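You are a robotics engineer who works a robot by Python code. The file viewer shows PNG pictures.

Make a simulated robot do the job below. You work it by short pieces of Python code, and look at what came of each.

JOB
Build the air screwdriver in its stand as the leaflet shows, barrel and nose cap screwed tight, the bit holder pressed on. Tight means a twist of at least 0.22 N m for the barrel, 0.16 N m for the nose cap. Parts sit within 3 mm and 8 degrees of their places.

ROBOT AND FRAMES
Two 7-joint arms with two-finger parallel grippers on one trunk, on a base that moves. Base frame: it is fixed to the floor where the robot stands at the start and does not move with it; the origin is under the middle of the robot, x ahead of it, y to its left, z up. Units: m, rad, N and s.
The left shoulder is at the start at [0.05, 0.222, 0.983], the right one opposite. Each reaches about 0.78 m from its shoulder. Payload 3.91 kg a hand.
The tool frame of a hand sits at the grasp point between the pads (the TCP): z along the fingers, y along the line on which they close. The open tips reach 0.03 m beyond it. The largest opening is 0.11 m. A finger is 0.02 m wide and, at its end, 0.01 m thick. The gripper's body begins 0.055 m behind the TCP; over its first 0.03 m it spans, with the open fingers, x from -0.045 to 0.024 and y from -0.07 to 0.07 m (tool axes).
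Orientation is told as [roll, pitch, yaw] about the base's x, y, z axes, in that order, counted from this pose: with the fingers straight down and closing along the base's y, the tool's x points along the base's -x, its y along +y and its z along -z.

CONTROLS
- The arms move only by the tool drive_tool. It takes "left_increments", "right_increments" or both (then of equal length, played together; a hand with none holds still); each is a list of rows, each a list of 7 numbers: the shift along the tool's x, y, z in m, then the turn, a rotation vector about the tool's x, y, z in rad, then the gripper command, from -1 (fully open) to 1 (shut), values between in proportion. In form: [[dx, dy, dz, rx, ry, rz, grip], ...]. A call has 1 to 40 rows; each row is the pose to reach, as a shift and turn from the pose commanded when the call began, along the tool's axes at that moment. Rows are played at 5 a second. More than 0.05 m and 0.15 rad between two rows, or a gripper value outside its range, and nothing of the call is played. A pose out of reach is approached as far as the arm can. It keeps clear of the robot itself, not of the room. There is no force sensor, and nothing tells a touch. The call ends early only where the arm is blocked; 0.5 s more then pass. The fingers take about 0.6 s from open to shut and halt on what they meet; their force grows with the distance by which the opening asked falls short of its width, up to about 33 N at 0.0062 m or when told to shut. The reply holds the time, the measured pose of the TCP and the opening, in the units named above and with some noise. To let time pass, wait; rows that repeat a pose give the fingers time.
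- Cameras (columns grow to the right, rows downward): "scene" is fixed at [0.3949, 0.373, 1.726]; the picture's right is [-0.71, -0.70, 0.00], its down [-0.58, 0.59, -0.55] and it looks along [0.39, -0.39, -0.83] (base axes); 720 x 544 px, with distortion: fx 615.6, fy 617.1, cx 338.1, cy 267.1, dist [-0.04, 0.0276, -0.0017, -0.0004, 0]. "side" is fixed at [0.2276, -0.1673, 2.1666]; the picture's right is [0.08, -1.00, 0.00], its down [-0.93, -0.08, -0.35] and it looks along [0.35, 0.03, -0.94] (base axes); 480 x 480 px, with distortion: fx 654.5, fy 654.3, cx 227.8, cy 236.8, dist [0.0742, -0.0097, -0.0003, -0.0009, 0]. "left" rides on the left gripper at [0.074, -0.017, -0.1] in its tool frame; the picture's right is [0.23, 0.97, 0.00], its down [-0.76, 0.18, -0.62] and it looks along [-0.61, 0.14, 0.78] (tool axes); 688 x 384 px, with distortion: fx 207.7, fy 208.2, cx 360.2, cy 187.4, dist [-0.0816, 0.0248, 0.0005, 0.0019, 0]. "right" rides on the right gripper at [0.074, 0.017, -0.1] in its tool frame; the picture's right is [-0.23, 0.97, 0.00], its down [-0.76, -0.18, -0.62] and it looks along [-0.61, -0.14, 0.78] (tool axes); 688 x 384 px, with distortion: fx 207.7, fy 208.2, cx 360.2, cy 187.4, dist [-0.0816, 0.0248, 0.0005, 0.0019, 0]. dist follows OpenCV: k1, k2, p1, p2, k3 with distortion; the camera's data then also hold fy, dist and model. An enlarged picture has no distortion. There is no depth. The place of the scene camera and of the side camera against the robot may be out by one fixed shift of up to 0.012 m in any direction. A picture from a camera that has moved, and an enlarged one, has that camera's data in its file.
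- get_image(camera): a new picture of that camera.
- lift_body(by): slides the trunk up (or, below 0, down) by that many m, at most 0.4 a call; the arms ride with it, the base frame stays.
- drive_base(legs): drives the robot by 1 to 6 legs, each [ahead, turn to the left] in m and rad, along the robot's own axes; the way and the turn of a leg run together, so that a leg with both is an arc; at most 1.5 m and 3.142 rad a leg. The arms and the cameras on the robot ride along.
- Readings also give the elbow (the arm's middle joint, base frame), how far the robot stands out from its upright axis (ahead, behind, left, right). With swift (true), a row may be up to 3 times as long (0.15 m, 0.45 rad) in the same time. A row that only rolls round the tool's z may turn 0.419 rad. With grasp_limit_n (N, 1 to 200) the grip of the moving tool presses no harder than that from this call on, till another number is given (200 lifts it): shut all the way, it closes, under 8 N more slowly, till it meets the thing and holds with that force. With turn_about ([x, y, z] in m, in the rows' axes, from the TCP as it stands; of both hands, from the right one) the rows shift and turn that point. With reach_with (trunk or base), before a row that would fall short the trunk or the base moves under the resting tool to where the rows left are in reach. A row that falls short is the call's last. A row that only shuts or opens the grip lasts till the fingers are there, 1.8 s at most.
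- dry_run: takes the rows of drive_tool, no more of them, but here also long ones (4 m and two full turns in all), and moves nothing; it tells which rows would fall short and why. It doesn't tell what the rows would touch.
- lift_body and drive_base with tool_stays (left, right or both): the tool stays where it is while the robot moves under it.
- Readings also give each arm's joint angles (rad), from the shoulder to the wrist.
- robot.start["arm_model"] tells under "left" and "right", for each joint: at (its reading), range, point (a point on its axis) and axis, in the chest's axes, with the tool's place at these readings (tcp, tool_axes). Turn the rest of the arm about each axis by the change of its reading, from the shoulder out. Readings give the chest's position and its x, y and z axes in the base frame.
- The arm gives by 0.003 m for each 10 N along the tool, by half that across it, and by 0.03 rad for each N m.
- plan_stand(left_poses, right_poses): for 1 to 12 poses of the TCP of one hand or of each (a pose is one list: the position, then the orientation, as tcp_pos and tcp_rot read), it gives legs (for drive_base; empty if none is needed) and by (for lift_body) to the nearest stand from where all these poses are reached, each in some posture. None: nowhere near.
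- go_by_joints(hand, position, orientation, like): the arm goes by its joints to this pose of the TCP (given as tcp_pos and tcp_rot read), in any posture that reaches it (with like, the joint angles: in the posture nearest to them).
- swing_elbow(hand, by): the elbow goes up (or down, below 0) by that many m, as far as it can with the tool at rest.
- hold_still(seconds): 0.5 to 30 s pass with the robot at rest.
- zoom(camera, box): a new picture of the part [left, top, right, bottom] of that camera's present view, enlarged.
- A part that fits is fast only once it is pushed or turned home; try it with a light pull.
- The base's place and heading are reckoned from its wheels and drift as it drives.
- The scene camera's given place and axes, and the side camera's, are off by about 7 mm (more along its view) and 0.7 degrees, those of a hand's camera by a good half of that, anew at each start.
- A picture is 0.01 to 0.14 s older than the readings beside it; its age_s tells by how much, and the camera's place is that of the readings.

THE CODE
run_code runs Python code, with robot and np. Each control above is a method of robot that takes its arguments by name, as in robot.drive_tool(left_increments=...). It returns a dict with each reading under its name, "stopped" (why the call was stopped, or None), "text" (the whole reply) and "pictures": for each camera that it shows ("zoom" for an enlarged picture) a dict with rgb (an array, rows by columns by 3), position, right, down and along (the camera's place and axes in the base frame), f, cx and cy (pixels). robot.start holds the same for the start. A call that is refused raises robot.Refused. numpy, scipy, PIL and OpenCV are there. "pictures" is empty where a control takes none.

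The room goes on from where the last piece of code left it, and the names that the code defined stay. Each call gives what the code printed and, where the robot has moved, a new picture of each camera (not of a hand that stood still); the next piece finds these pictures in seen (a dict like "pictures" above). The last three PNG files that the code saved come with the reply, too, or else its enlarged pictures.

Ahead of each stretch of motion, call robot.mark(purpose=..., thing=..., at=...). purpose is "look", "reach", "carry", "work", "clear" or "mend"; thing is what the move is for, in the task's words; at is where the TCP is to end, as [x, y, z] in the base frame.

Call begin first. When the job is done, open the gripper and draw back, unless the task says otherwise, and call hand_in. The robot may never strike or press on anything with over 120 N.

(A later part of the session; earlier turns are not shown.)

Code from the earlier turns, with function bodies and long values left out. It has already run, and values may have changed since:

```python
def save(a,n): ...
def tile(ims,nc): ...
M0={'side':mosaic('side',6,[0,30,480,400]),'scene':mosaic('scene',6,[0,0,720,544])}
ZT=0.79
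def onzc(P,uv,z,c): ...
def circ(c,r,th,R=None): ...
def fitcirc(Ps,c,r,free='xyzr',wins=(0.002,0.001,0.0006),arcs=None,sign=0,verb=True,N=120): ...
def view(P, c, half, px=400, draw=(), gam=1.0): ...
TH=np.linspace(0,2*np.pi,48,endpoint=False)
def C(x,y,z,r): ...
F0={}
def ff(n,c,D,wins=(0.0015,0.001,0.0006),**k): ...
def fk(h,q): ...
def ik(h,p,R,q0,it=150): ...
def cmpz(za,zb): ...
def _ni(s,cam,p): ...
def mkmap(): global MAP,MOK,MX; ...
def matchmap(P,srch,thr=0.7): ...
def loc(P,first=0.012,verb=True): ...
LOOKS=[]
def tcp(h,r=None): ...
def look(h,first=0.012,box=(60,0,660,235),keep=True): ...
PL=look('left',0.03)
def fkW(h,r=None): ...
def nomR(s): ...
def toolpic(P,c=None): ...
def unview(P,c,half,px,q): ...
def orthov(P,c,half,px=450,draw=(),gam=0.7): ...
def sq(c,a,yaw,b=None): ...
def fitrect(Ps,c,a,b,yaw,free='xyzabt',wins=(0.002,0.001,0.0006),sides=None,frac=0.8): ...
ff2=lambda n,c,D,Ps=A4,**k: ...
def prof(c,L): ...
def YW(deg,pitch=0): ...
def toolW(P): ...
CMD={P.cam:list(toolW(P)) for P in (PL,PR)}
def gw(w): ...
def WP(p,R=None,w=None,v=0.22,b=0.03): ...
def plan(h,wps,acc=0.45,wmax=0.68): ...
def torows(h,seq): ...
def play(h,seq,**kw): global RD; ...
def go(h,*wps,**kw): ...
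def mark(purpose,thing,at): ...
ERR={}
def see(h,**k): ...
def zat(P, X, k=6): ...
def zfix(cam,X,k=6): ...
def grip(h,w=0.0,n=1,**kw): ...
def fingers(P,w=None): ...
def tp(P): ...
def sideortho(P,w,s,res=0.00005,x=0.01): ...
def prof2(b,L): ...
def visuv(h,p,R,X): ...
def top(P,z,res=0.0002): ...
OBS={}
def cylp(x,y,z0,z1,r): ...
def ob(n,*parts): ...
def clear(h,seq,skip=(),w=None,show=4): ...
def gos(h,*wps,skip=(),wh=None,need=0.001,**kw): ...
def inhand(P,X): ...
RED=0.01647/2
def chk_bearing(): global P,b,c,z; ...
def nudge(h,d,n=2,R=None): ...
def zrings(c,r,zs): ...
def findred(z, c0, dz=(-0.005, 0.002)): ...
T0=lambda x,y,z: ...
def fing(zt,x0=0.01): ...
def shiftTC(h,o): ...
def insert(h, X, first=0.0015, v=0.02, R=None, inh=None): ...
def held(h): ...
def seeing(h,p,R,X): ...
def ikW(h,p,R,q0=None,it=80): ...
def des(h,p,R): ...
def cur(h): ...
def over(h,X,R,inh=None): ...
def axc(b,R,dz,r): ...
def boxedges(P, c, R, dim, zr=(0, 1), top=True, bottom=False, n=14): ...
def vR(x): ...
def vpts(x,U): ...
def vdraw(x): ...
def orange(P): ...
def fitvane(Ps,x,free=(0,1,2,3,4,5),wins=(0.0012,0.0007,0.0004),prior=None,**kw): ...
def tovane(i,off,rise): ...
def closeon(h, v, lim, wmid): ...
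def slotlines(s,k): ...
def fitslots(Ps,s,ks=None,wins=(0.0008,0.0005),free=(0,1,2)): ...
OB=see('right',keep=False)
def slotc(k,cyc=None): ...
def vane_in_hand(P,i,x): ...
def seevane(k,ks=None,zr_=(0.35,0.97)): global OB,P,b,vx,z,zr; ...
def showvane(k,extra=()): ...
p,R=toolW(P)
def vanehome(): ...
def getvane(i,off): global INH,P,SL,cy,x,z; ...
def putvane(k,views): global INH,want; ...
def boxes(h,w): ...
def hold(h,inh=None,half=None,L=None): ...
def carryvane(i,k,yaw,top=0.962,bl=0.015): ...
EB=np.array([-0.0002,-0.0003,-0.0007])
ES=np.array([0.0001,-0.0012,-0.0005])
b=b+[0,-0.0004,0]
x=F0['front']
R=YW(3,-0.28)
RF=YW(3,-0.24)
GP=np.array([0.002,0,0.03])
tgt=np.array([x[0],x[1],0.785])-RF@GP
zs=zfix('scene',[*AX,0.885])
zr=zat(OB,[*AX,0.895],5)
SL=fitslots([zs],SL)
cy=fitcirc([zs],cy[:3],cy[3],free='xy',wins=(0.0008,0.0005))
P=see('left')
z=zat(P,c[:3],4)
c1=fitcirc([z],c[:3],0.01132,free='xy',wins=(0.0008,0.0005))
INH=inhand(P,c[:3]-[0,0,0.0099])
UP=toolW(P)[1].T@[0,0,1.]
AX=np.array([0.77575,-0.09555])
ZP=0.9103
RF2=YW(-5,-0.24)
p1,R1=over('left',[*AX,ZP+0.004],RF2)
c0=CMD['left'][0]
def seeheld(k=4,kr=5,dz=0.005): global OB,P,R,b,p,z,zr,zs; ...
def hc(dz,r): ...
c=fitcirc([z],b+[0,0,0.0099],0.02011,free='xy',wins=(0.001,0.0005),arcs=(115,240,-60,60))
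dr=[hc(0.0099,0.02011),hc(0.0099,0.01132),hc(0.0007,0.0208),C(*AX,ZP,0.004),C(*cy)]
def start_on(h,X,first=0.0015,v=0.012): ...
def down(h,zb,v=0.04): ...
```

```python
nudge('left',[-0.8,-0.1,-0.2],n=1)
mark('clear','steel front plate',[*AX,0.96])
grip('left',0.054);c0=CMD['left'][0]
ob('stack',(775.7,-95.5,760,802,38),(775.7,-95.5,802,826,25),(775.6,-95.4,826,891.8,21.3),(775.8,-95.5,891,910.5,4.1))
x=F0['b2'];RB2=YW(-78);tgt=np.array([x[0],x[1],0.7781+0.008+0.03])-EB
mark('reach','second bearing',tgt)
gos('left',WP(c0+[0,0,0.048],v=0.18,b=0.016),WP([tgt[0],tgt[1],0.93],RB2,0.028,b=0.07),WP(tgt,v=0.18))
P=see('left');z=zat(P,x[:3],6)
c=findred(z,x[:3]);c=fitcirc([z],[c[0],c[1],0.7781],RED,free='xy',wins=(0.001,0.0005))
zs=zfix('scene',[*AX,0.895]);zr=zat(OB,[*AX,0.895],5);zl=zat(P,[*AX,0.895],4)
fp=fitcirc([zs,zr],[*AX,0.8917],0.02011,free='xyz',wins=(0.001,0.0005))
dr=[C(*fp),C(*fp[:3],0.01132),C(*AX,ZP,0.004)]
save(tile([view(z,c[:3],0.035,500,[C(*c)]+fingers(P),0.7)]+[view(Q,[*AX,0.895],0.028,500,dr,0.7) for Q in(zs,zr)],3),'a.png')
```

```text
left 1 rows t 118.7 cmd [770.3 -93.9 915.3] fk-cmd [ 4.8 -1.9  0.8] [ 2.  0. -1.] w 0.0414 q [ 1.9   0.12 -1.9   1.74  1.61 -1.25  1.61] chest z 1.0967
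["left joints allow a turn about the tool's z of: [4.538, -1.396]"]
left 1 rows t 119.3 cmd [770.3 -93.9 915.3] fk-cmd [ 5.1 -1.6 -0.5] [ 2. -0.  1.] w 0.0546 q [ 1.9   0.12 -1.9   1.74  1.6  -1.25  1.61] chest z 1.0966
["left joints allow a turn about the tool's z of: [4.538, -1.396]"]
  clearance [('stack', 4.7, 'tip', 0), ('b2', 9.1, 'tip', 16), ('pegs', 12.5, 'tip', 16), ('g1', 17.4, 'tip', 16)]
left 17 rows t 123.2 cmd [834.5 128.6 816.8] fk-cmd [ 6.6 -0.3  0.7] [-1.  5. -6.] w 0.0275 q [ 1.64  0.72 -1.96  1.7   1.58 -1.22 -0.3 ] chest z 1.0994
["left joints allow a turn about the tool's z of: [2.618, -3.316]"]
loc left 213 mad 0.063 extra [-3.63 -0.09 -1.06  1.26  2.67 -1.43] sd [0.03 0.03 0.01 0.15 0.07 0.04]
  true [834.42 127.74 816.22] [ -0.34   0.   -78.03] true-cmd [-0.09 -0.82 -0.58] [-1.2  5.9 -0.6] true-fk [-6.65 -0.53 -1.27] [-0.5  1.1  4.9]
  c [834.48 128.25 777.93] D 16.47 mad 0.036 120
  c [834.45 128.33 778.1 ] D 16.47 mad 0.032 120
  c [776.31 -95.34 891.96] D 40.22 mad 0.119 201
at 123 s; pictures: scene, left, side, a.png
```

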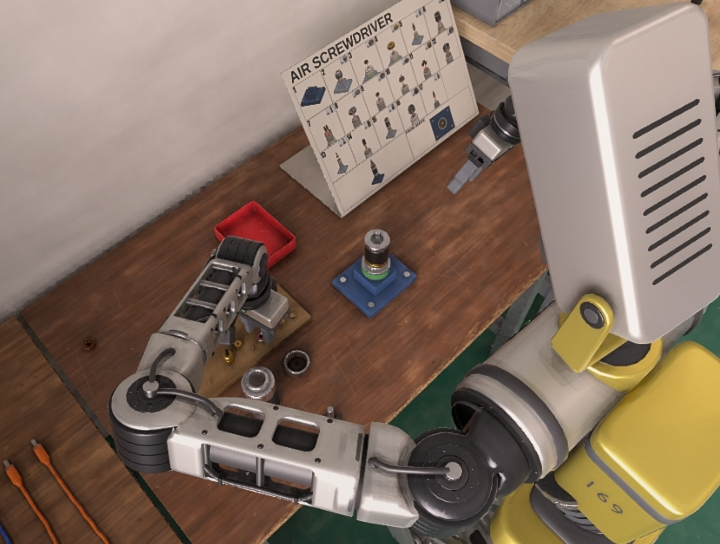

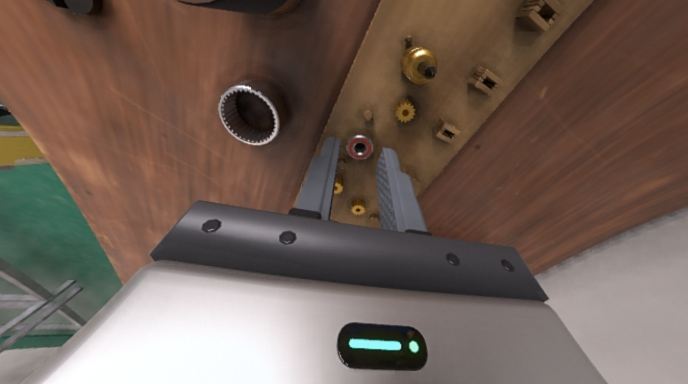

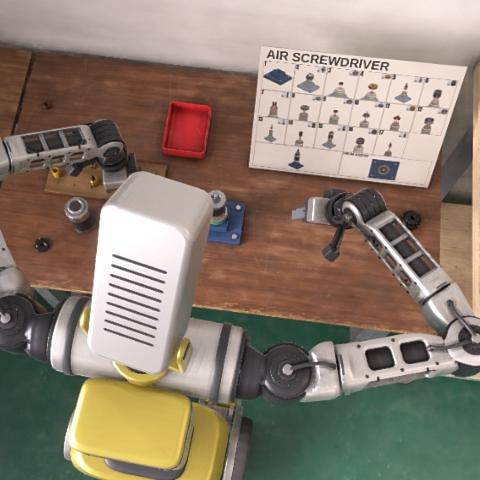

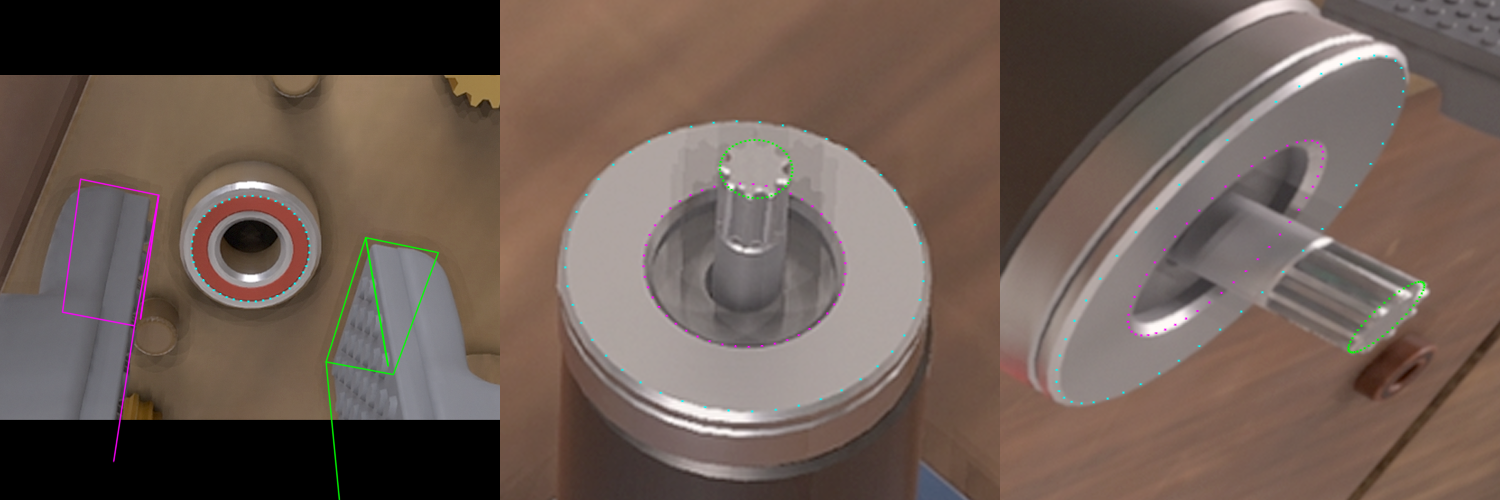

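```python
p1,R1=des('left',[c[0],c[1],0.7781-0.0043+0.03],RB2)
gos('left',WP(p1,v=0.06),skip=['b2'])
grip('left',0,grasp_limit_n=12)
P=see('left');z=zat(P,c[:3],6)
c=fitcirc([z],c[:3],RED,free='xy',wins=(0.0015,0.001,0.0005));INH=inhand(P,c[:3]-[0,0,0.008]);UP=np.array([0,0,-1.])
assert abs(INH[:2]).max()<0.0015 and 0.019<P.w<0.021
ERR['left']=(ES,np.zeros(3))
p1,R1=over('left',[*AX,ZP+0.004],YW(-55));c0=CMD['left'][0]
mark('carry','second bearing',p1-[0,0,0.025]);OBS.pop('b2');hold('left',INH,(0.01,0.01),0.008)
gos('left',WP(c0+[0,0,0.155],v=0.22,b=0.11),WP(p1+[0,0,0.016],R1,b=0.014),WP(p1,v=0.07),wh=0.02);hold('left')
seeheld(5,6)
c=fitcirc([z],b+[0,0,0.008],RED,free='xyz',wins=(0.001,0.0005))
dr=[hc(0.008,RED),hc(0.0005,0.01),C(*AX,ZP,0.004),C(*fp)]
save(tile([view(Q,b,0.025,500,dr,0.7) for Q in(z,zr,zs)],3),'a.png')
```

```text
clearance [('pegs', 5.9, 'tip', 1), ('g1', 15.6, 'tip', 1), ('g2', 23.4, 'tip', 0), ('barrel', 29.4, 'cam', 1)]
left 2 rows t 124.2 cmd [834.5 129.2 804.4] fk-cmd [6.2 0.3 0.1] [ 0.  6. -5.] w 0.0275 q [ 1.61  0.72 -1.97  1.68  1.56 -1.2  -0.3 ] chest z 1.0994
["left joints allow a turn about the tool's z of: [2.618, -3.316]"]
left 1 rows t 125.4 cmd [834.5 129.2 804.4] fk-cmd [ 6.3  0.3 -0. ] [ 0.  6. -4.] w 0.0191 q [ 1.61  0.72 -1.97  1.68  1.56 -1.2  -0.3 ] chest z 1.0993
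["left joints allow a turn about the tool's z of: [2.618, -3.316]"]
loc left 166 mad 0.063 extra [-3.54 -1.54 -0.51  0.33  0.44 -1.73] sd [0.03 0.03 0.01 0.17 0.09 0.04]
  true [834.6  128.35 803.82] [ -0.34  -0.03 -78.02] true-cmd [ 0.06 -0.81 -0.57] [-1.7  5.7 -0.4] true-fk [-6.22 -1.13 -0.54] [-1.8 -0.3  3.5]
  c [834.46 128.36 778.1 ] D 16.47 mad 0.026 120
  in hand [ 0.06  0.06 33.72]
  clearance [('stack', 4.3, 'held', 10), ('pegs', 5.7, 'tip', 0), ('g1', 15.8, 'tip', 0), ('g2', 23.7, 'tip', 0)]
left 11 rows t 128.1 cmd [775.6 -94.4 948.5] fk-cmd [ 5.5 -1.5  0.9] [ 2.  3. -2.] w 0.0191 q [ 1.87  0.12 -1.8   1.52  1.88 -1.4   0.48] chest z 1.099
["left joints allow a turn about the tool's z of: [3.491, -2.967]"]
loc left 176 mad 0.03 extra [-1.31 -2.63 -0.74  0.91  2.98 -2.45] sd [0.02 0.03 0.01 0.08 0.04 0.02]
  true [776.11 -95.67 947.86] [ -0.01   0.23 -54.82] true-cmd [ 0.48 -1.24 -0.66] [3.2 2.4 3.1] true-fk [-5.01  0.29 -1.55] [ 1.4 -0.3  4.7]
  held point [776.05 -95.48 914.14]
loc right 205 mad 0.041 extra [ 2.   -4.04 -5.28  2.74  1.63 -0.53] sd [0.03 0.04 0.01 0.13 0.09 0.05]
  true [ 749.48 -303.43  909.72] [ 21.06 -15.95   0.2 ] true-cmd [-0.43  0.2  -0.28] [-2.4  1.6  2.8] true-fk [-4.1   0.86 -0.97] [2.5 2.1 5.3]
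  c [776.22 -95.77 921.74] D 16.47 mad 0.029 120
at 128 s; pictures: scene, left, side, a.png
```

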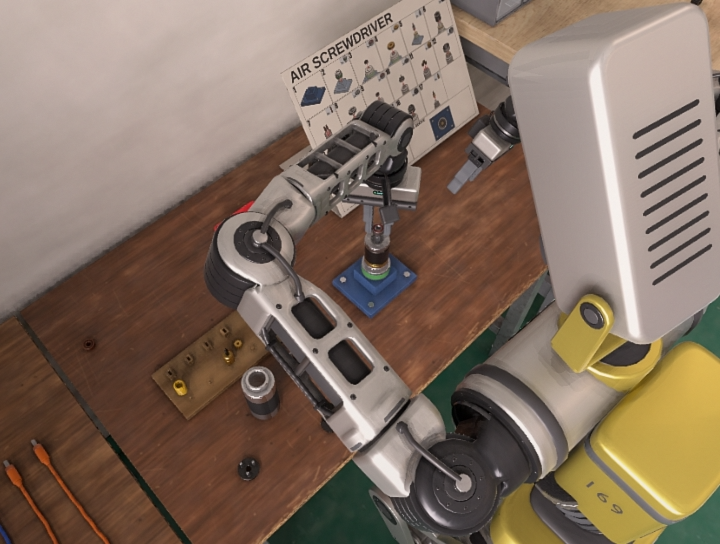

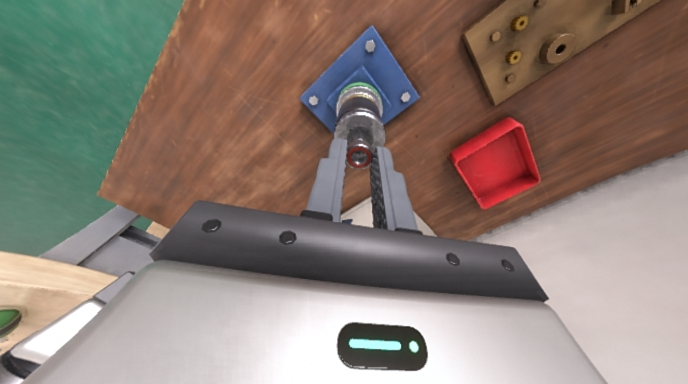

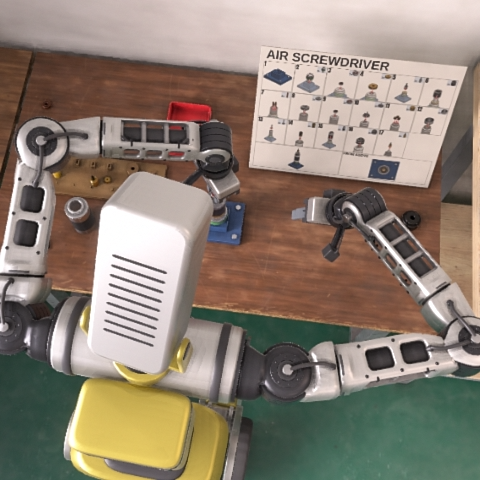

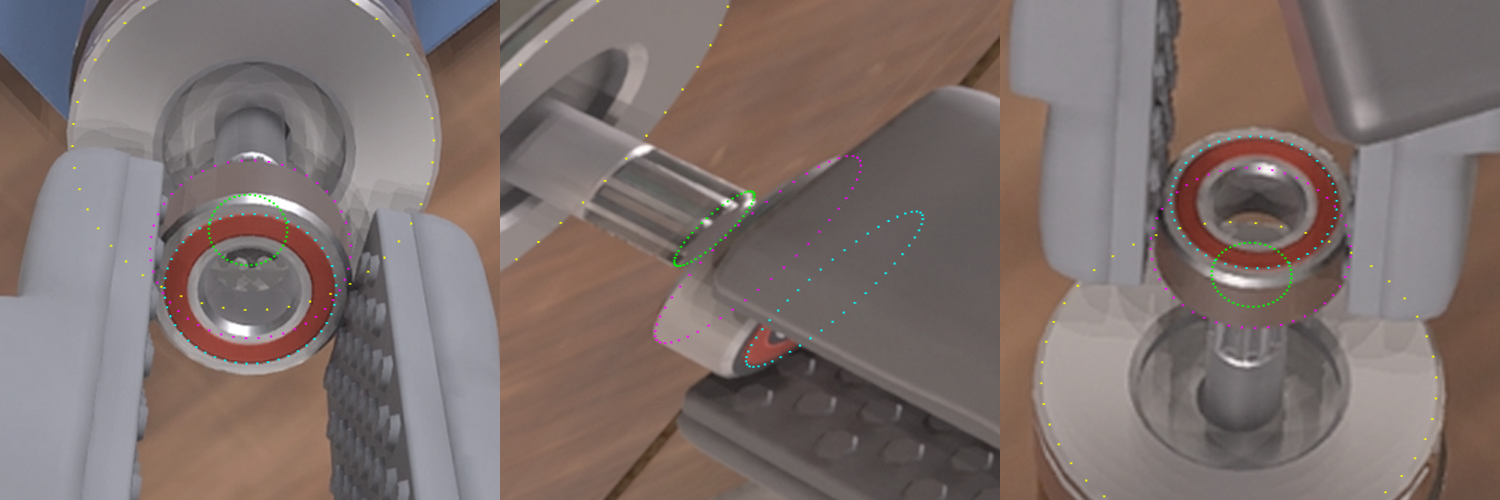

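```python
AX=np.array([0.77585,-0.0955])
if start_on('left',[*AX,ZP-0.003]):
    down('left',0.8891)
    seeheld(5,6)
    c=fitcirc([z],b+[0,0,0.008],RED,free='xyz',wins=(0.001,0.0005))
    save(tile([view(Q,b+[0,0,0.008],0.025,450,[hc(0.008,RED),C(*AX,ZP,0.004),C(*fp)],0.7) for Q in(z,zs)],2),'a.png')
```

```text
left 4 rows t 129.3 cmd [775.4 -94.5 941.7] fk-cmd [ 5.2 -1.2  0.6] [ 4.  1. -6.] w 0.019 q [ 1.86  0.12 -1.81  1.53  1.87 -1.39  0.48] chest z 1.099
["left joints allow a turn about the tool's z of: [3.491, -2.967]"]
loc left 191 mad 0.032 extra [-0.55 -2.7  -2.01 -2.02  2.71 -1.69] sd [0.02 0.03 0.01 0.08 0.04 0.02]
  true [775.63 -95.34 940.83] [ -0.01   0.22 -54.91] true-cmd [ 0.2  -0.88 -0.85] [3.  2.4 1.6] true-fk [-4.97  0.28 -1.46] [-0.6  1.   7.2]
  held point [775.57 -95.15 907.11]
  held back by -0.19
left 4 rows t 130.5 cmd [775.4 -94.5 923.7] fk-cmd [ 5.7 -1.4  1.2] [ 2.  2. -3.] w 0.019 q [ 1.83  0.12 -1.83  1.53  1.84 -1.36  0.49] chest z 1.099
["left joints allow a turn about the tool's z of: [3.491, -2.967]"]
loc left 192 mad 0.037 extra [ 0.17 -2.28 -1.53 -0.24  1.03 -2.36] sd [0.02 0.03 0.01 0.1  0.04 0.02]
  true [775.73 -95.57 923.06] [ -0.01   0.18 -54.91] true-cmd [ 0.3  -1.12 -0.61] [2.5 2.  1.7] true-fk [-5.41  0.24 -1.85] [0.4 0.4 4.6]
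  held point [775.68 -95.4  889.34]
loc right 203 mad 0.038 extra [ 2.04 -4.11 -5.28  2.63  1.66 -0.54] sd [0.03 0.04 0.01 0.12 0.08 0.05]
  true [ 749.54 -303.49  909.57] [ 21.06 -15.94   0.19] true-cmd [-0.37  0.15 -0.43] [-2.4  1.8  2.7] true-fk [-4.12  0.89 -1.06] [2.4 2.2 5.2]
  c [775.69 -95.61 897.17] D 16.47 mad 0.033 105
at 130 s; pictures: scene, left, side, a.png
```

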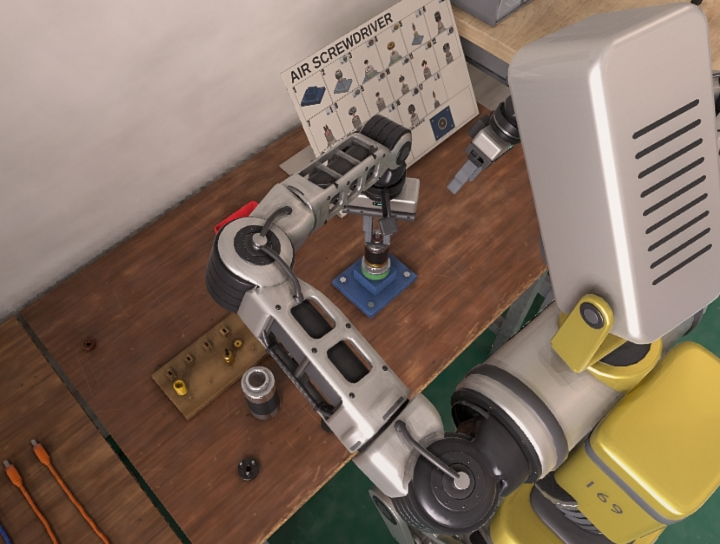

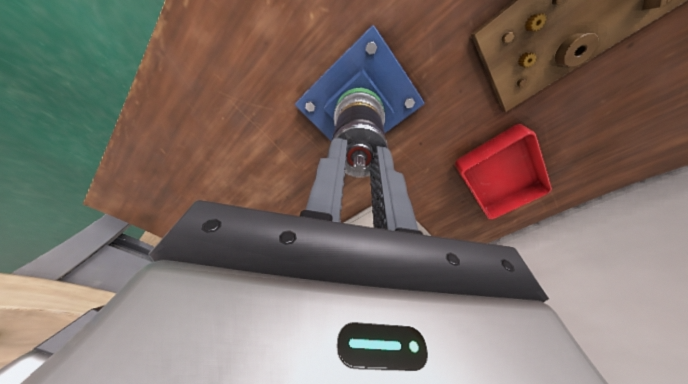

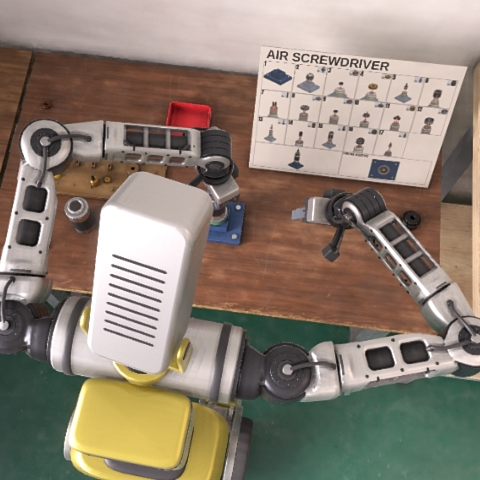

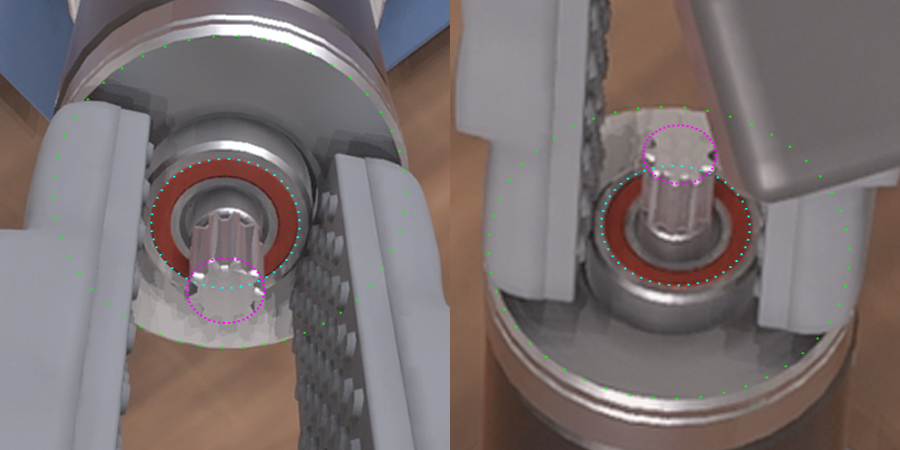

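```python
VL=[Q for Q in LOOKS if Q.cam=='left']
def sees(Q,X):
    u=Q.proj(X);p_,R_=Q.pose();return (np.asarray(X)-p_)@R_[:,2]>0.03 and 60<u[0]<Q.rgb.shape[1]-60 and 60<u[1]<Q.rgb.shape[0]-60 and Q.rgb[int(u[1]),int(u[0])].sum()>0
ca=F0['carrier'];sp=F0['spindle']
vc=[i for i,Q in enumerate(VL) if sees(Q,ca[:3])];vs=[i for i,Q in enumerate(VL) if sees(Q,sp[:3])];print(vc,vs)
def pins(c,ang,z,r=0.011,rp=0.0018): return [C(c[0]+r*np.cos(ang+k*2*np.pi/3),c[1]+r*np.sin(ang+k*2*np.pi/3),z,rp)[::2] for k in range(3)]
ims=[orthov(Q,[ca[0],ca[1],0.778],0.022,400,pins(ca,np.radians(20),0.778),0.6) for Q in(M0['side'],M0['scene'],PL,VL[vc[-1]])]
ims+=[orthov(Q,[sp[0],sp[1],0.765],0.022,400,[C(sp[0],sp[1],0.765,0.017)],0.6) for Q in(M0['side'],M0['scene'],PL,VL[vs[-1]])]
save(tile(ims,4),'a.png')
for yw in(20,0,-15,-30,-45,-60,-90):
    sv=CMD['left'];CMD['left']=[np.array([ca[0],ca[1],0.80]),YW(yw)]
    print(yw,end='');clear('left',[(np.array([ca[0],ca[1],0.791]),YW(yw),0)],skip=['carrier'],w=0.046,show=2);CMD['left']=sv
q,e,mg,el=ikW('left',[ca[0],ca[1],0.791],YW(-30));print(q,e)
for zz in(0.83,0.9,0.97):
    q,e,mg,el=ikW('left',[sp[0],sp[1],zz],YW(-30));print(q,e)
```

```text
[0] [0, 29, 30, 31, 32]
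20  clearance [('barrel', 5.8, 'body', 0), ('spindle', 77.5, 'body', 0)]
0  clearance [('barrel', -3.2, 'body', 0), ('spindle', 72.5, 'body', 0)]
-15  clearance [('barrel', 6.1, 'body', 0), ('spindle', 76.0, 'body', 0)]
-30  clearance [('barrel', 20.4, 'body2', 0), ('spindle', 71.2, 'body', 0)]
-45  clearance [('barrel', 28.4, 'body2', 0), ('spindle', 63.7, 'body', 0)]
-60  clearance [('barrel', 30.6, 'body2', 0), ('spindle', 67.6, 'body', 0)]
-90  clearance [('barrel', 16.9, 'body2', 0), ('spindle', 95.2, 'body', 0)]
[ 1.3046  1.5109 -1.7687  2.248   1.2548 -1.2255  0.3736] 2.563694097624428e-16
[ 1.4721  1.0601 -1.8386  2.4754  1.2592 -1.394   1.0291] 1.929098105639909e-16
[ 1.7701  1.077  -1.8209  2.5133  1.5649 -1.4515  1.0162] 0.005189268505345915
[ 2.0396  1.0731 -1.7693  2.4937  1.8761 -1.5277  0.9711] 2.7318575424095753e-16
at 130 s; pictures: a.png
```

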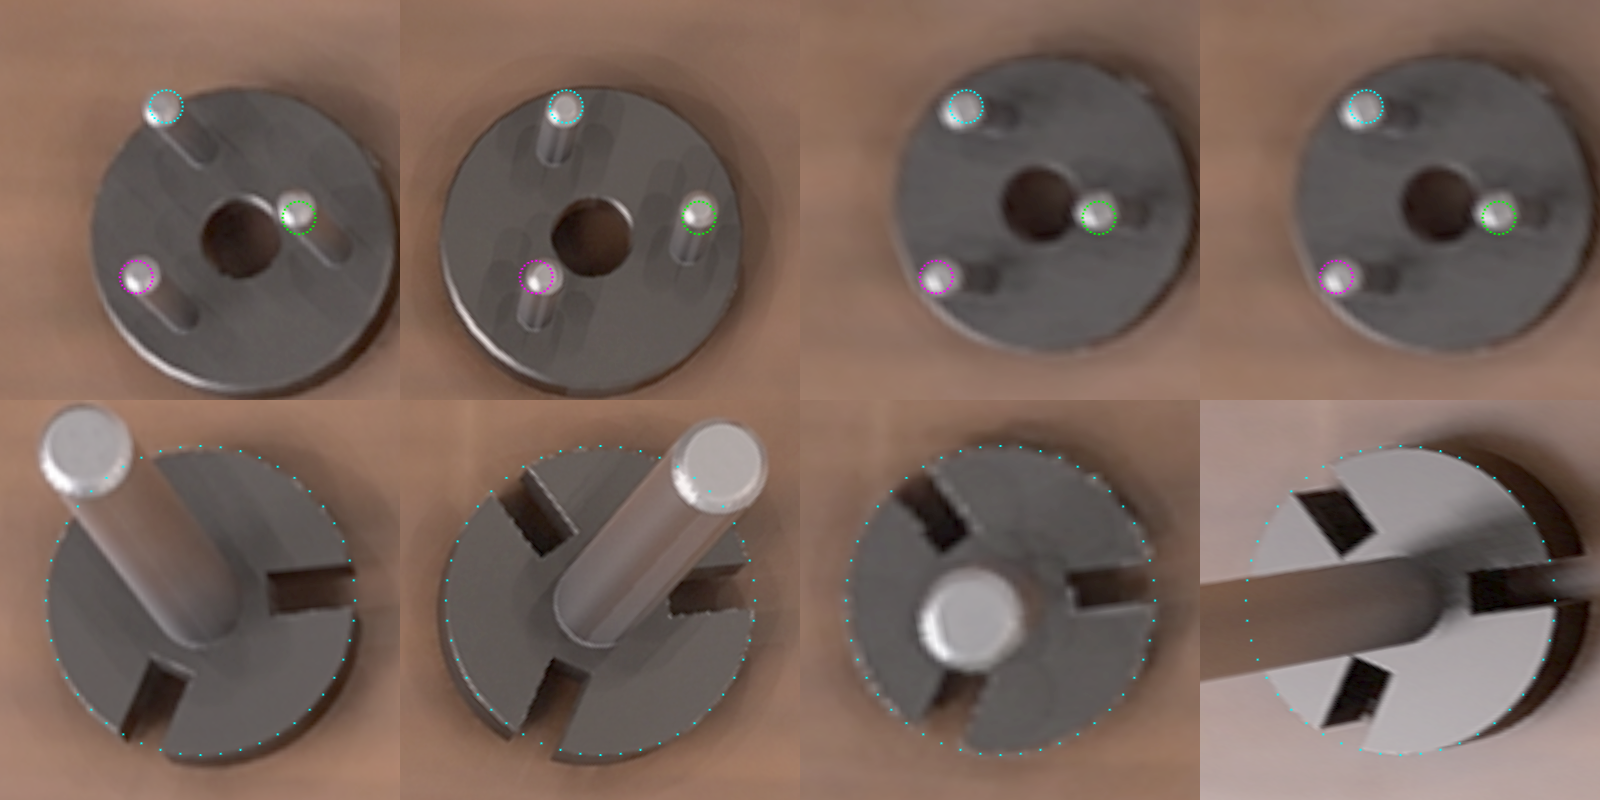

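```python
mark('clear','second bearing',[*AX,0.96])
grip('left',0.029);c0=CMD['left'][0]
ob('stack',(775.7,-95.5,760,802,38),(775.7,-95.5,802,826,25),(775.7,-95.4,826,892,21.3),(775.8,-95.5,891,897.1,10),(775.8,-95.5,897,910.5,4.1))
RCa=YW(-42);tgt=np.array([ca[0],ca[1],0.778+0.008+0.03])
mark('reach','gear carrier',tgt)
gos('left',WP(c0+[0,0,0.036],v=0.18,b=0.012),WP([tgt[0],tgt[1],0.945],RCa,0.048,b=0.045),WP(tgt,v=0.2))
P=see('left');z=zat(P,[ca[0],ca[1],0.77],5)
c=fitcirc([z],[ca[0],ca[1],0.7649],0.0165,free='xyr',wins=(0.001,0.0005))
c1=fitcirc([z],[ca[0],ca[1],0.7649],0.0045,free='xyr',wins=(0.0008,0.0005))
save(view(z,c[:3]+[0,0,0.004],0.03,600,[C(*c),C(*c1)]+pins(c,np.radians(21),0.778,rp=0.0019),0.6),'a.png')
```

```text
left 1 rows t 131.0 cmd [775.4 -94.5 923.7] fk-cmd [ 5.7 -1.4  1.3] [ 2.  2. -3.] w 0.029 q [ 1.83  0.12 -1.83  1.53  1.84 -1.36  0.49] chest z 1.099
["left joints allow a turn about the tool's z of: [3.491, -2.967]"]
  clearance [('stack', 4.1, 'tip', 0), ('carrier', 10.3, 'tip', 14), ('barrel', 30.3, 'body', 14), ('spindle', 77.3, 'body', 14)]
left 15 rows t 134.5 cmd [683.4 290.4 816. ] fk-cmd [6.3 1.3 1. ] [-1.  3. -2.] w 0.0481 q [ 1.73  1.54 -2.1   2.27  1.33 -1.29  0.13] chest z 1.0989
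["left joints allow a turn about the tool's z of: [3.142, -2.793]"]
loc left 128 mad 0.071 extra [-1.86 -3.01 -2.21 -0.31  2.47 -2.36] sd [0.04 0.08 0.02 0.39 0.12 0.07]
  true [682.97 290.01 815.81] [ -0.2    0.09 -41.9 ] true-cmd [-0.41 -0.41 -0.19] [-1.6  3.5  1.8] true-fk [-6.72 -1.75 -1.18] [-0.8  0.8  4.3]
  c [683.23 290.42 764.9 ] D 33.57 mad 0.084 116
  c [683.31 290.29 764.9 ] D 8.77 mad 0.072 107
at 134 s; pictures: scene, left, side, a.png
```

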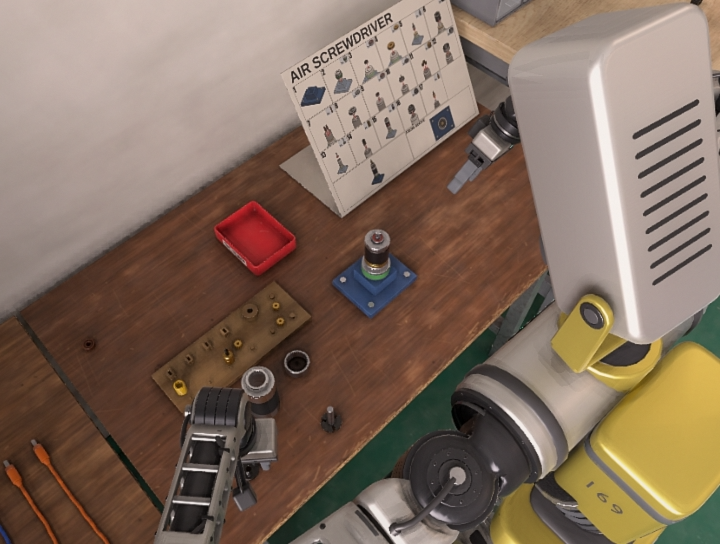

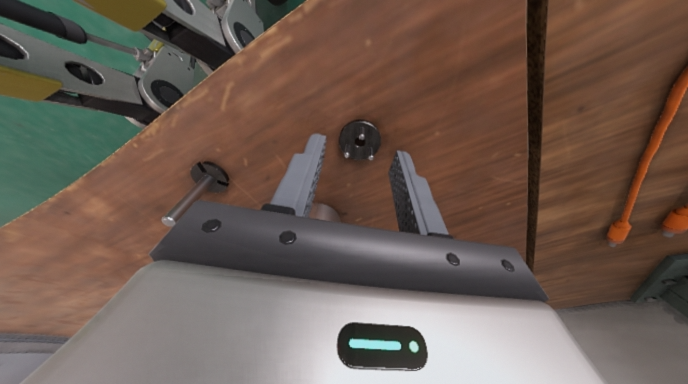

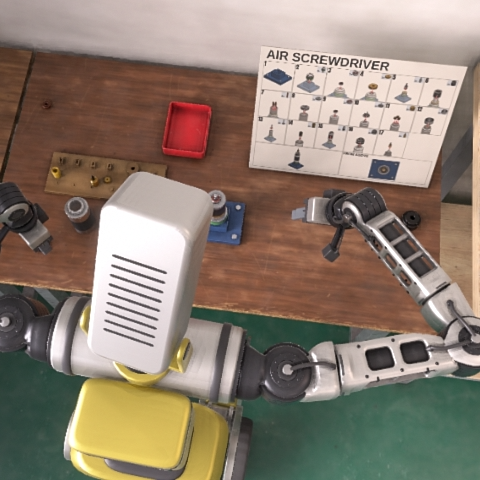

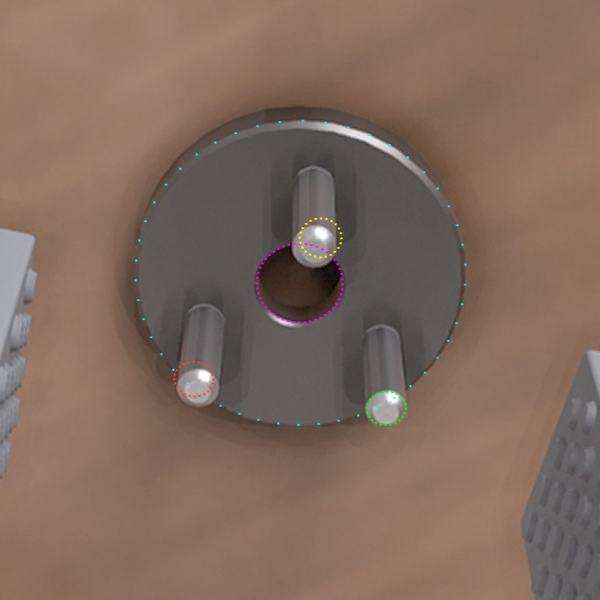

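```python
p1,R1=des('left',[c1[0],c1[1],ZT+0.001+0.03],RCa)
gos('left',WP(p1,v=0.07),skip=['carrier'])
grip('left',0,grasp_limit_n=15)
P=see('left');z=zat(P,c[:3]+[0,0,0.004],5)
RCD=c[3];c=fitcirc([z],c[:3],RCD,free='xy',wins=(0.001,0.0005),arcs=(75,200));c1=fitcirc([z],c1[:3],c1[3],free='xy',wins=(0.0008,0.0005))
INH=inhand(P,[*(c[:2]+c1[:2])/2,ZT]);UP=np.array([0,0,-1.])
assert abs(INH[:2]).max()<0.0015 and 0.032<P.w<0.035 and INH[2]<0.0325
ERR['left']=(ES,np.zeros(3))
p1,R1=over('left',[*AX,ZP+0.004],YW(-35));c0=CMD['left'][0]
mark('carry','gear carrier',p1-[0,0,0.017]);OBS.pop('carrier');hold('left',INH,(0.017,0.017),0.005)
gos('left',WP(c0+[0,0,0.165],v=0.22,b=0.045),WP(p1+[0,0,0.014],R1,b=0.013),WP(p1,v=0.07),wh=0.034);hold('left')
seeheld(5,6)
c=fitcirc([z],b+[0,0,0.0049],RCD,free='xy',wins=(0.001,0.0005),arcs=(85,205))
dr=[hc(0.0049,RCD),hc(0.0049,0.0044),hc(0.0003,0.017),C(*AX,ZP,0.004),C(*AX,0.8971,RED)]
save(tile([view(Q,b,0.028,500,dr,0.7) for Q in(z,zr,zs)],3),'a.png')
```

```text
clearance [('barrel', 27.3, 'body2', 2), ('spindle', 64.8, 'body', 2), ('spring', 98.7, 'body', 2), ('ring', 121.6, 'body', 2)]
left 3 rows t 135.4 cmd [683.7 290.7 791.2] fk-cmd [6.5 1.2 1. ] [-1.  4. -4.] w 0.0481 q [ 1.67  1.5  -2.14  2.24  1.28 -1.2   0.15] chest z 1.0989
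["left joints allow a turn about the tool's z of: [3.142, -2.793]"]
left 1 rows t 136.7 cmd [683.7 290.7 791.2] fk-cmd [6.5 1.2 1.1] [-1.  4. -4.] w 0.033 q [ 1.67  1.5  -2.14  2.24  1.28 -1.2   0.15] chest z 1.0989
["left joints allow a turn about the tool's z of: [3.142, -2.793]"]
loc left 101 mad 0.07 extra [-1.83 -3.28 -2.63  1.31  1.03 -2.27] sd [0.04 0.08 0.02 0.46 0.15 0.09]
  true [683.72 290.36 790.96] [ -0.24   0.08 -41.93] true-cmd [ 0.   -0.34 -0.22] [-2.1  3.9  1.2] true-fk [-6.53 -1.57 -1.29] [-0.7 -0.3  5. ]
  c [683.29 290.57 764.9 ] D 33.57 mad 0.044 112
  c [683.39 290.2  764.9 ] D 8.77 mad 0.128 111
  in hand [ 0.26 -0.11 30.97]
  clearance [('stack', 4.3, 'held', 15), ('barrel', 28.6, 'body2', 0), ('spindle', 65.9, 'body', 0), ('spring', 100.0, 'body', 0)]
left 16 rows t 140.5 cmd [776.  -94.4 945.8] fk-cmd [ 5.6 -1.6  0.6] [ 4.  3. -5.] w 0.0329 q [ 1.82  0.13 -1.74  1.52  1.83 -1.45  0.84] chest z 1.0976
["left joints allow a turn about the tool's z of: [3.84, -2.618]"]
loc left 209 mad 0.025 extra [ 0.79 -2.7  -2.93 -0.05  3.29 -1.93] sd [0.02 0.02 0.01 0.07 0.03 0.02]
  true [777.3  -96.04 944.75] [  0.04   0.31 -34.89] true-cmd [ 1.28 -1.68 -1.02] [3.6 4.1 1.8] true-fk [-4.29 -0.03 -1.66] [-0.4  1.1  6.7]
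  held point [776.9  -95.87 913.78]
loc right 203 mad 0.044 extra [ 2.18 -4.09 -5.23  2.61  1.5  -0.61] sd [0.03 0.04 0.02 0.14 0.1  0.05]
  true [ 749.51 -303.48  909.61] [ 21.05 -15.94   0.19] true-cmd [-0.4   0.16 -0.39] [-2.5  1.7  2.6] true-fk [-2.66 -0.04 -1.22] [1.4 1.5 2.7]
  c [777.56 -96.3  918.68] D 33.57 mad 0.048 101
at 140 s; pictures: scene, left, side, a.png
```

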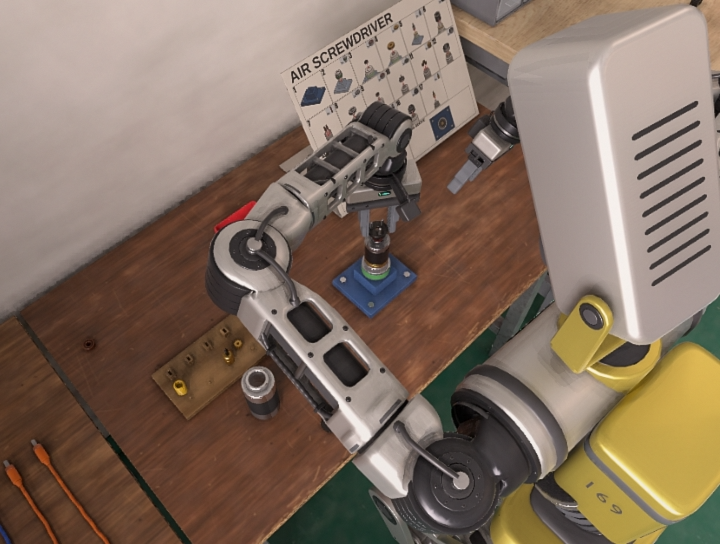

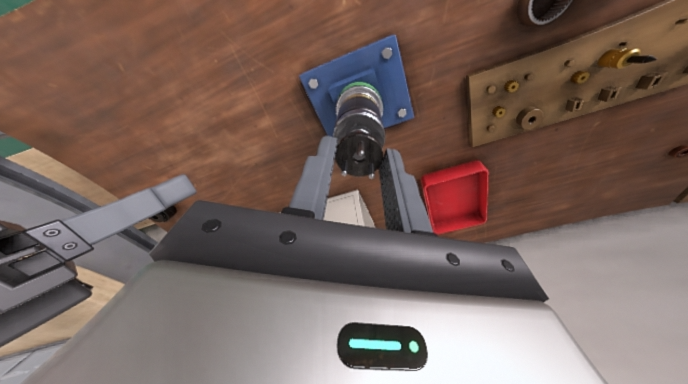

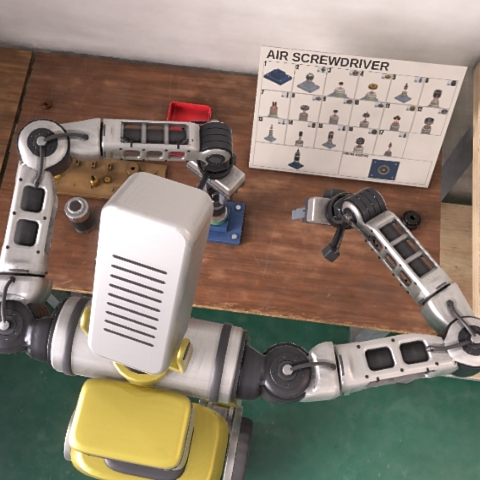

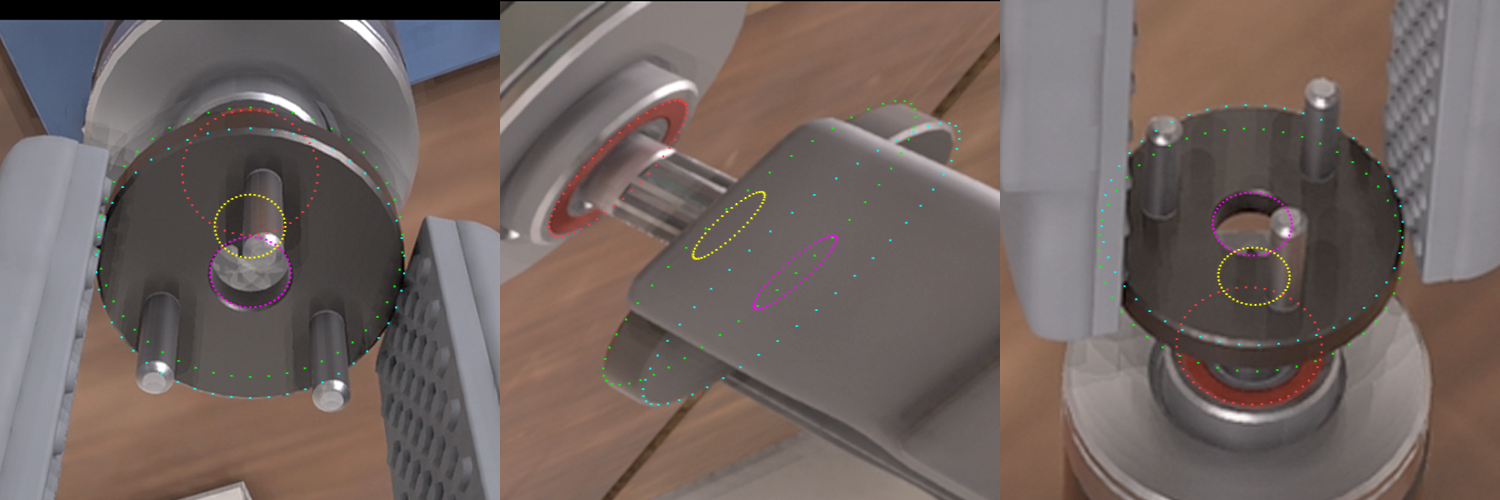

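```python
INH=INH+[-0.0004,0,0]
if start_on('left',[*AX,ZP-0.003]):
    down('left',0.8970)
    seeheld(5,6)
    save(tile([view(Q,b+[0,0,0.005],0.028,450,[hc(0.0049,RCD),hc(0.0003,0.017),C(*AX,ZP,0.004)],0.7) for Q in(z,zr)],2),'a.png')
```

```text
left 4 rows t 141.5 cmd [774.6 -93.8 939.3] fk-cmd [ 4.7 -1.3  0.2] [ 3.  5. -2.] w 0.0329 q [ 1.81  0.13 -1.75  1.53  1.82 -1.44  0.85] chest z 1.0976
["left joints allow a turn about the tool's z of: [3.84, -2.618]"]
loc left 214 mad 0.028 extra [ 0.15 -3.28 -1.88  0.7   1.86 -1.22] sd [0.02 0.03 0.01 0.08 0.03 0.02]
  true [775.18 -95.35 938.19] [  0.01   0.28 -34.87] true-cmd [ 0.54 -1.59 -1.11] [3.  3.9 2.2] true-fk [-4.15 -0.29 -1.28] [-0.4 -1.3  4.2]
  held point [775.12 -95.43 907.21]
  held back by -0.09
left 3 rows t 142.4 cmd [774.6 -93.8 929.1] fk-cmd [ 4.  -0.9  0.7] [ 4.  4. -4.] w 0.0329 q [ 1.79  0.13 -1.76  1.54  1.8  -1.43  0.86] chest z 1.0976
["left joints allow a turn about the tool's z of: [3.84, -2.618]"]
loc left 220 mad 0.029 extra [ 1.84 -2.99 -2.53  0.8   2.54 -1.7 ] sd [0.02 0.03 0.01 0.08 0.03 0.02]
  true [774.73 -94.93 928.27] [  0.02   0.3  -34.91] true-cmd [ 0.08 -1.17 -0.82] [3.3 4.1 1.6] true-fk [-3.94 -0.23 -1.49] [-1.1 -0.3  5.6]
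  held point [774.66 -95.   897.29]
loc right 203 mad 0.043 extra [ 2.06 -4.06 -5.26  2.8   1.55 -0.49] sd [0.03 0.04 0.01 0.13 0.09 0.05]
  true [ 749.57 -303.49  909.58] [ 21.06 -15.93   0.19] true-cmd [-0.34  0.14 -0.42] [-2.4  2.   2.7] true-fk [-2.58 -0.06 -1.21] [1.5 1.8 2.8]
at 142 s; pictures: scene, left, side, a.png
```

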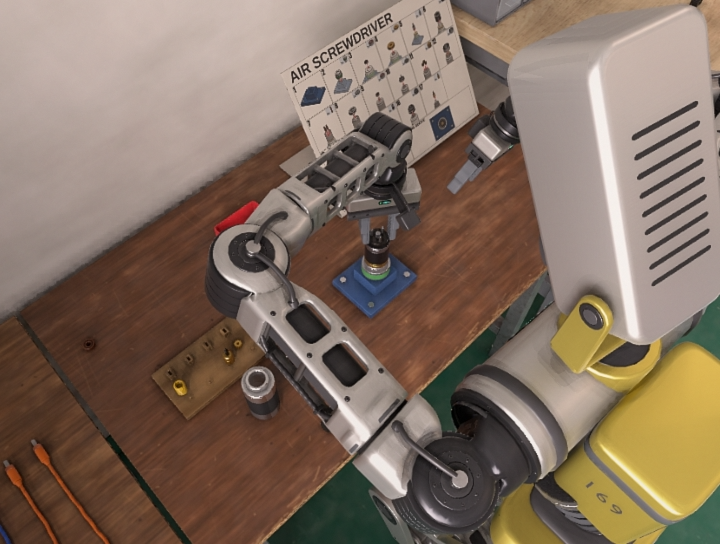

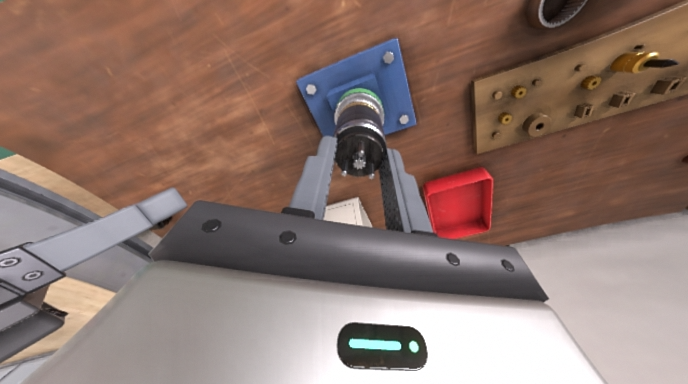

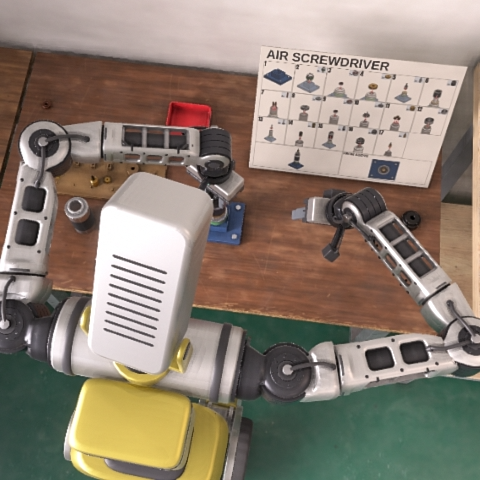

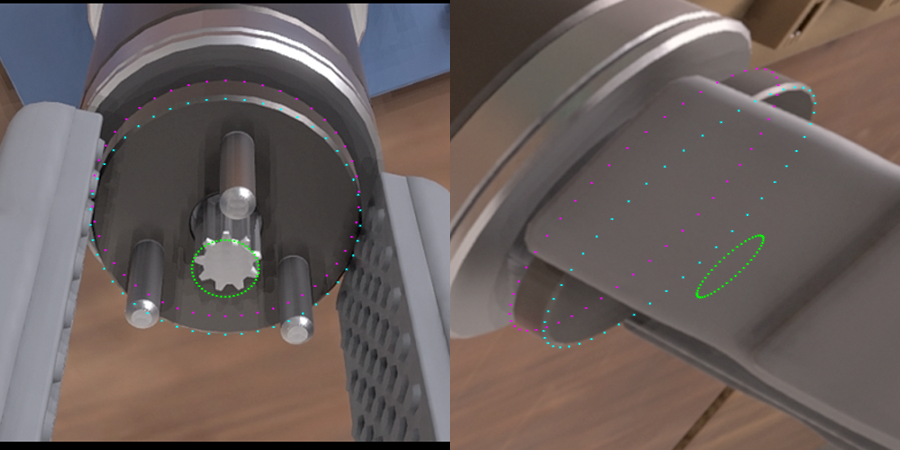

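```python
nudge('left',[0.9,-0.4,-0.1],n=2)
mark('clear','gear carrier',[*AX,0.96])
grip('left',0.046);c0=CMD['left'][0]
def stackob(extra=()): ob('stack',(775.7,-95.5,760,802,38),(775.7,-95.5,802,826,25),(775.7,-95.4,826,892,21.3),(775.8,-95.5,897,902,17),(775.8,-95.5,897,910.5,4.1),*extra)
stackob([(775.8+11*np.cos(a),-95.5+11*np.sin(a),902,916,2) for a in np.radians([30,150,270])])
def bestyaw(n,yaws,off,w=0.019):
    sv=CMD['left'];x=F0[n]
    for yw in yaws:
        R=YW(yw);t=np.array([x[0],x[1],0.7739+0.03])-R[:,0]*off;CMD['left']=[t+[0,0,0.02],R];print(n,yw,end='');clear('left',[(t,R,0)],skip=[n],w=w,show=2)
    CMD['left']=sv
bestyaw('g3',(0,15,30),0.004);bestyaw('g1',(-30,-45,-60,-75),-0.004);bestyaw('g2',(-75,-90),0.004)
def togear(n,yw,off,rise=0.036):
    global P,z,c
    x=F0[n];R=YW(yw);tgt=np.array([x[0],x[1],0.7799+0.007+0.03])-R[:,0]*off-EB;c0=CMD['left'][0]
    mark('reach','planet gear',tgt)
    gos('left',WP([c0[0],c0[1],0.964],v=0.18,b=0.012),WP([tgt[0],tgt[1],0.92],R,0.020,b=0.06),WP(tgt,v=0.18),need=0.0005)
    P=see('left');z=zat(P,x[:3],6)
    c=fitcirc([z],[x[0],x[1],0.7799],0.0022,free='xyr',wins=(0.001,0.0006,0.0004))
    assert np.linalg.norm(c[:2]-x[:2])<0.0012
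togear('g3',15,0.004)
OB=see('right',keep=False);zs=zfix('scene',[*AX,0.908]);zr=zat(OB,[*AX,0.908],6)
save(tile([view(z,c[:3],0.02,500,[C(*c),C(*c[:3],0.0068)]+fingers(P),0.7)]+[view(Q,[*AX,0.908],0.025,500,pins(AX,np.radians(30),0.9157,rp=0.0013)+pins(AX,np.radians(30),0.902,rp=0.002),0.6) for Q in(zs,zr)],3),'a.png')
```

```text
left 2 rows t 142.9 cmd [775.5 -94.2 929. ] fk-cmd [ 4.4 -1.1  0.4] [ 4.  5. -2.] w 0.0329 q [ 1.79  0.13 -1.76  1.53  1.8  -1.43  0.85] chest z 1.0976
["left joints allow a turn about the tool's z of: [3.84, -2.618]"]
left 1 rows t 143.5 cmd [775.5 -94.2 929. ] fk-cmd [ 4.4 -1.1  0.4] [ 4.  5. -4.] w 0.046 q [ 1.79  0.13 -1.76  1.53  1.8  -1.43  0.85] chest z 1.0976
["left joints allow a turn about the tool's z of: [3.84, -2.618]"]
g3 0  clearance [('pegs', 3.2, 'tip', 0), ('g2', 15.1, 'tip', 0)]
g3 15  clearance [('pegs', -0.2, 'tip', 0), ('g2', 10.4, 'tip', 0)]
g3 30  clearance [('pegs', -1.6, 'tip', 0), ('g2', 6.2, 'tip', 0)]
g1 -30  clearance [('bit', -1.9, 'tip', 0), ('pegs', -1.6, 'tip', 0)]
g1 -45  clearance [('pegs', 0.6, 'tip', 0), ('bit', 2.2, 'tip', 0)]
g1 -60  clearance [('pegs', 1.2, 'tip', 0), ('bit', 5.2, 'tip', 0)]
g1 -75  clearance [('pegs', 0.3, 'tip', 0), ('vh3', 7.1, 'tip', 0)]
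g2 -75  clearance [('g3', 2.0, 'tip', 0), ('pegs', 2.6, 'tip', 0)]
g2 -90  clearance [('g3', 1.7, 'tip', 0), ('pegs', 6.0, 'tip', 0)]
  clearance [('stack', 5.1, 'tip', 0), ('g3', 7.6, 'tip', 12), ('pegs', 12.1, 'tip', 12), ('g2', 12.8, 'tip', 12)]
left 13 rows t 146.5 cmd [863.   72.6 817.6] fk-cmd [ 4.7 -1.  -0.2] [-0.  2. -3.] w 0.0201 q [ 1.64  0.51 -1.98  1.5   1.67 -1.2   1.32] chest z 1.0975
["left joints allow a turn about the tool's z of: [4.189, -1.745]"]
loc left 67 mad 0.065 extra [ 7.36 -3.62 -3.43  0.7   2.23 -0.98] sd [0.09 0.08 0.02 0.38 0.18 0.07]
  true [862.94  71.48 816.43] [ 0.03  0.09 15.14] true-cmd [-0.07 -1.08 -1.17] [0.1 1.7 2.4] true-fk [-4.79 -0.08 -0.98] [ 0.3 -0.7  5.2]
  c [859.    71.22 779.9 ] D 4.59 mad 0.026 120
loc right 204 mad 0.037 extra [ 2.07 -4.04 -5.26  2.67  1.63 -0.54] sd [0.02 0.03 0.01 0.11 0.08 0.04]
  true [ 749.5  -303.48  909.63] [ 21.05 -15.94   0.2 ] true-cmd [-0.41  0.15 -0.37] [-2.4  1.7  2.7] true-fk [-2.67 -0.04 -1.11] [1.5 1.5 2.9]
at 146 s; pictures: scene, left, side, a.png
```

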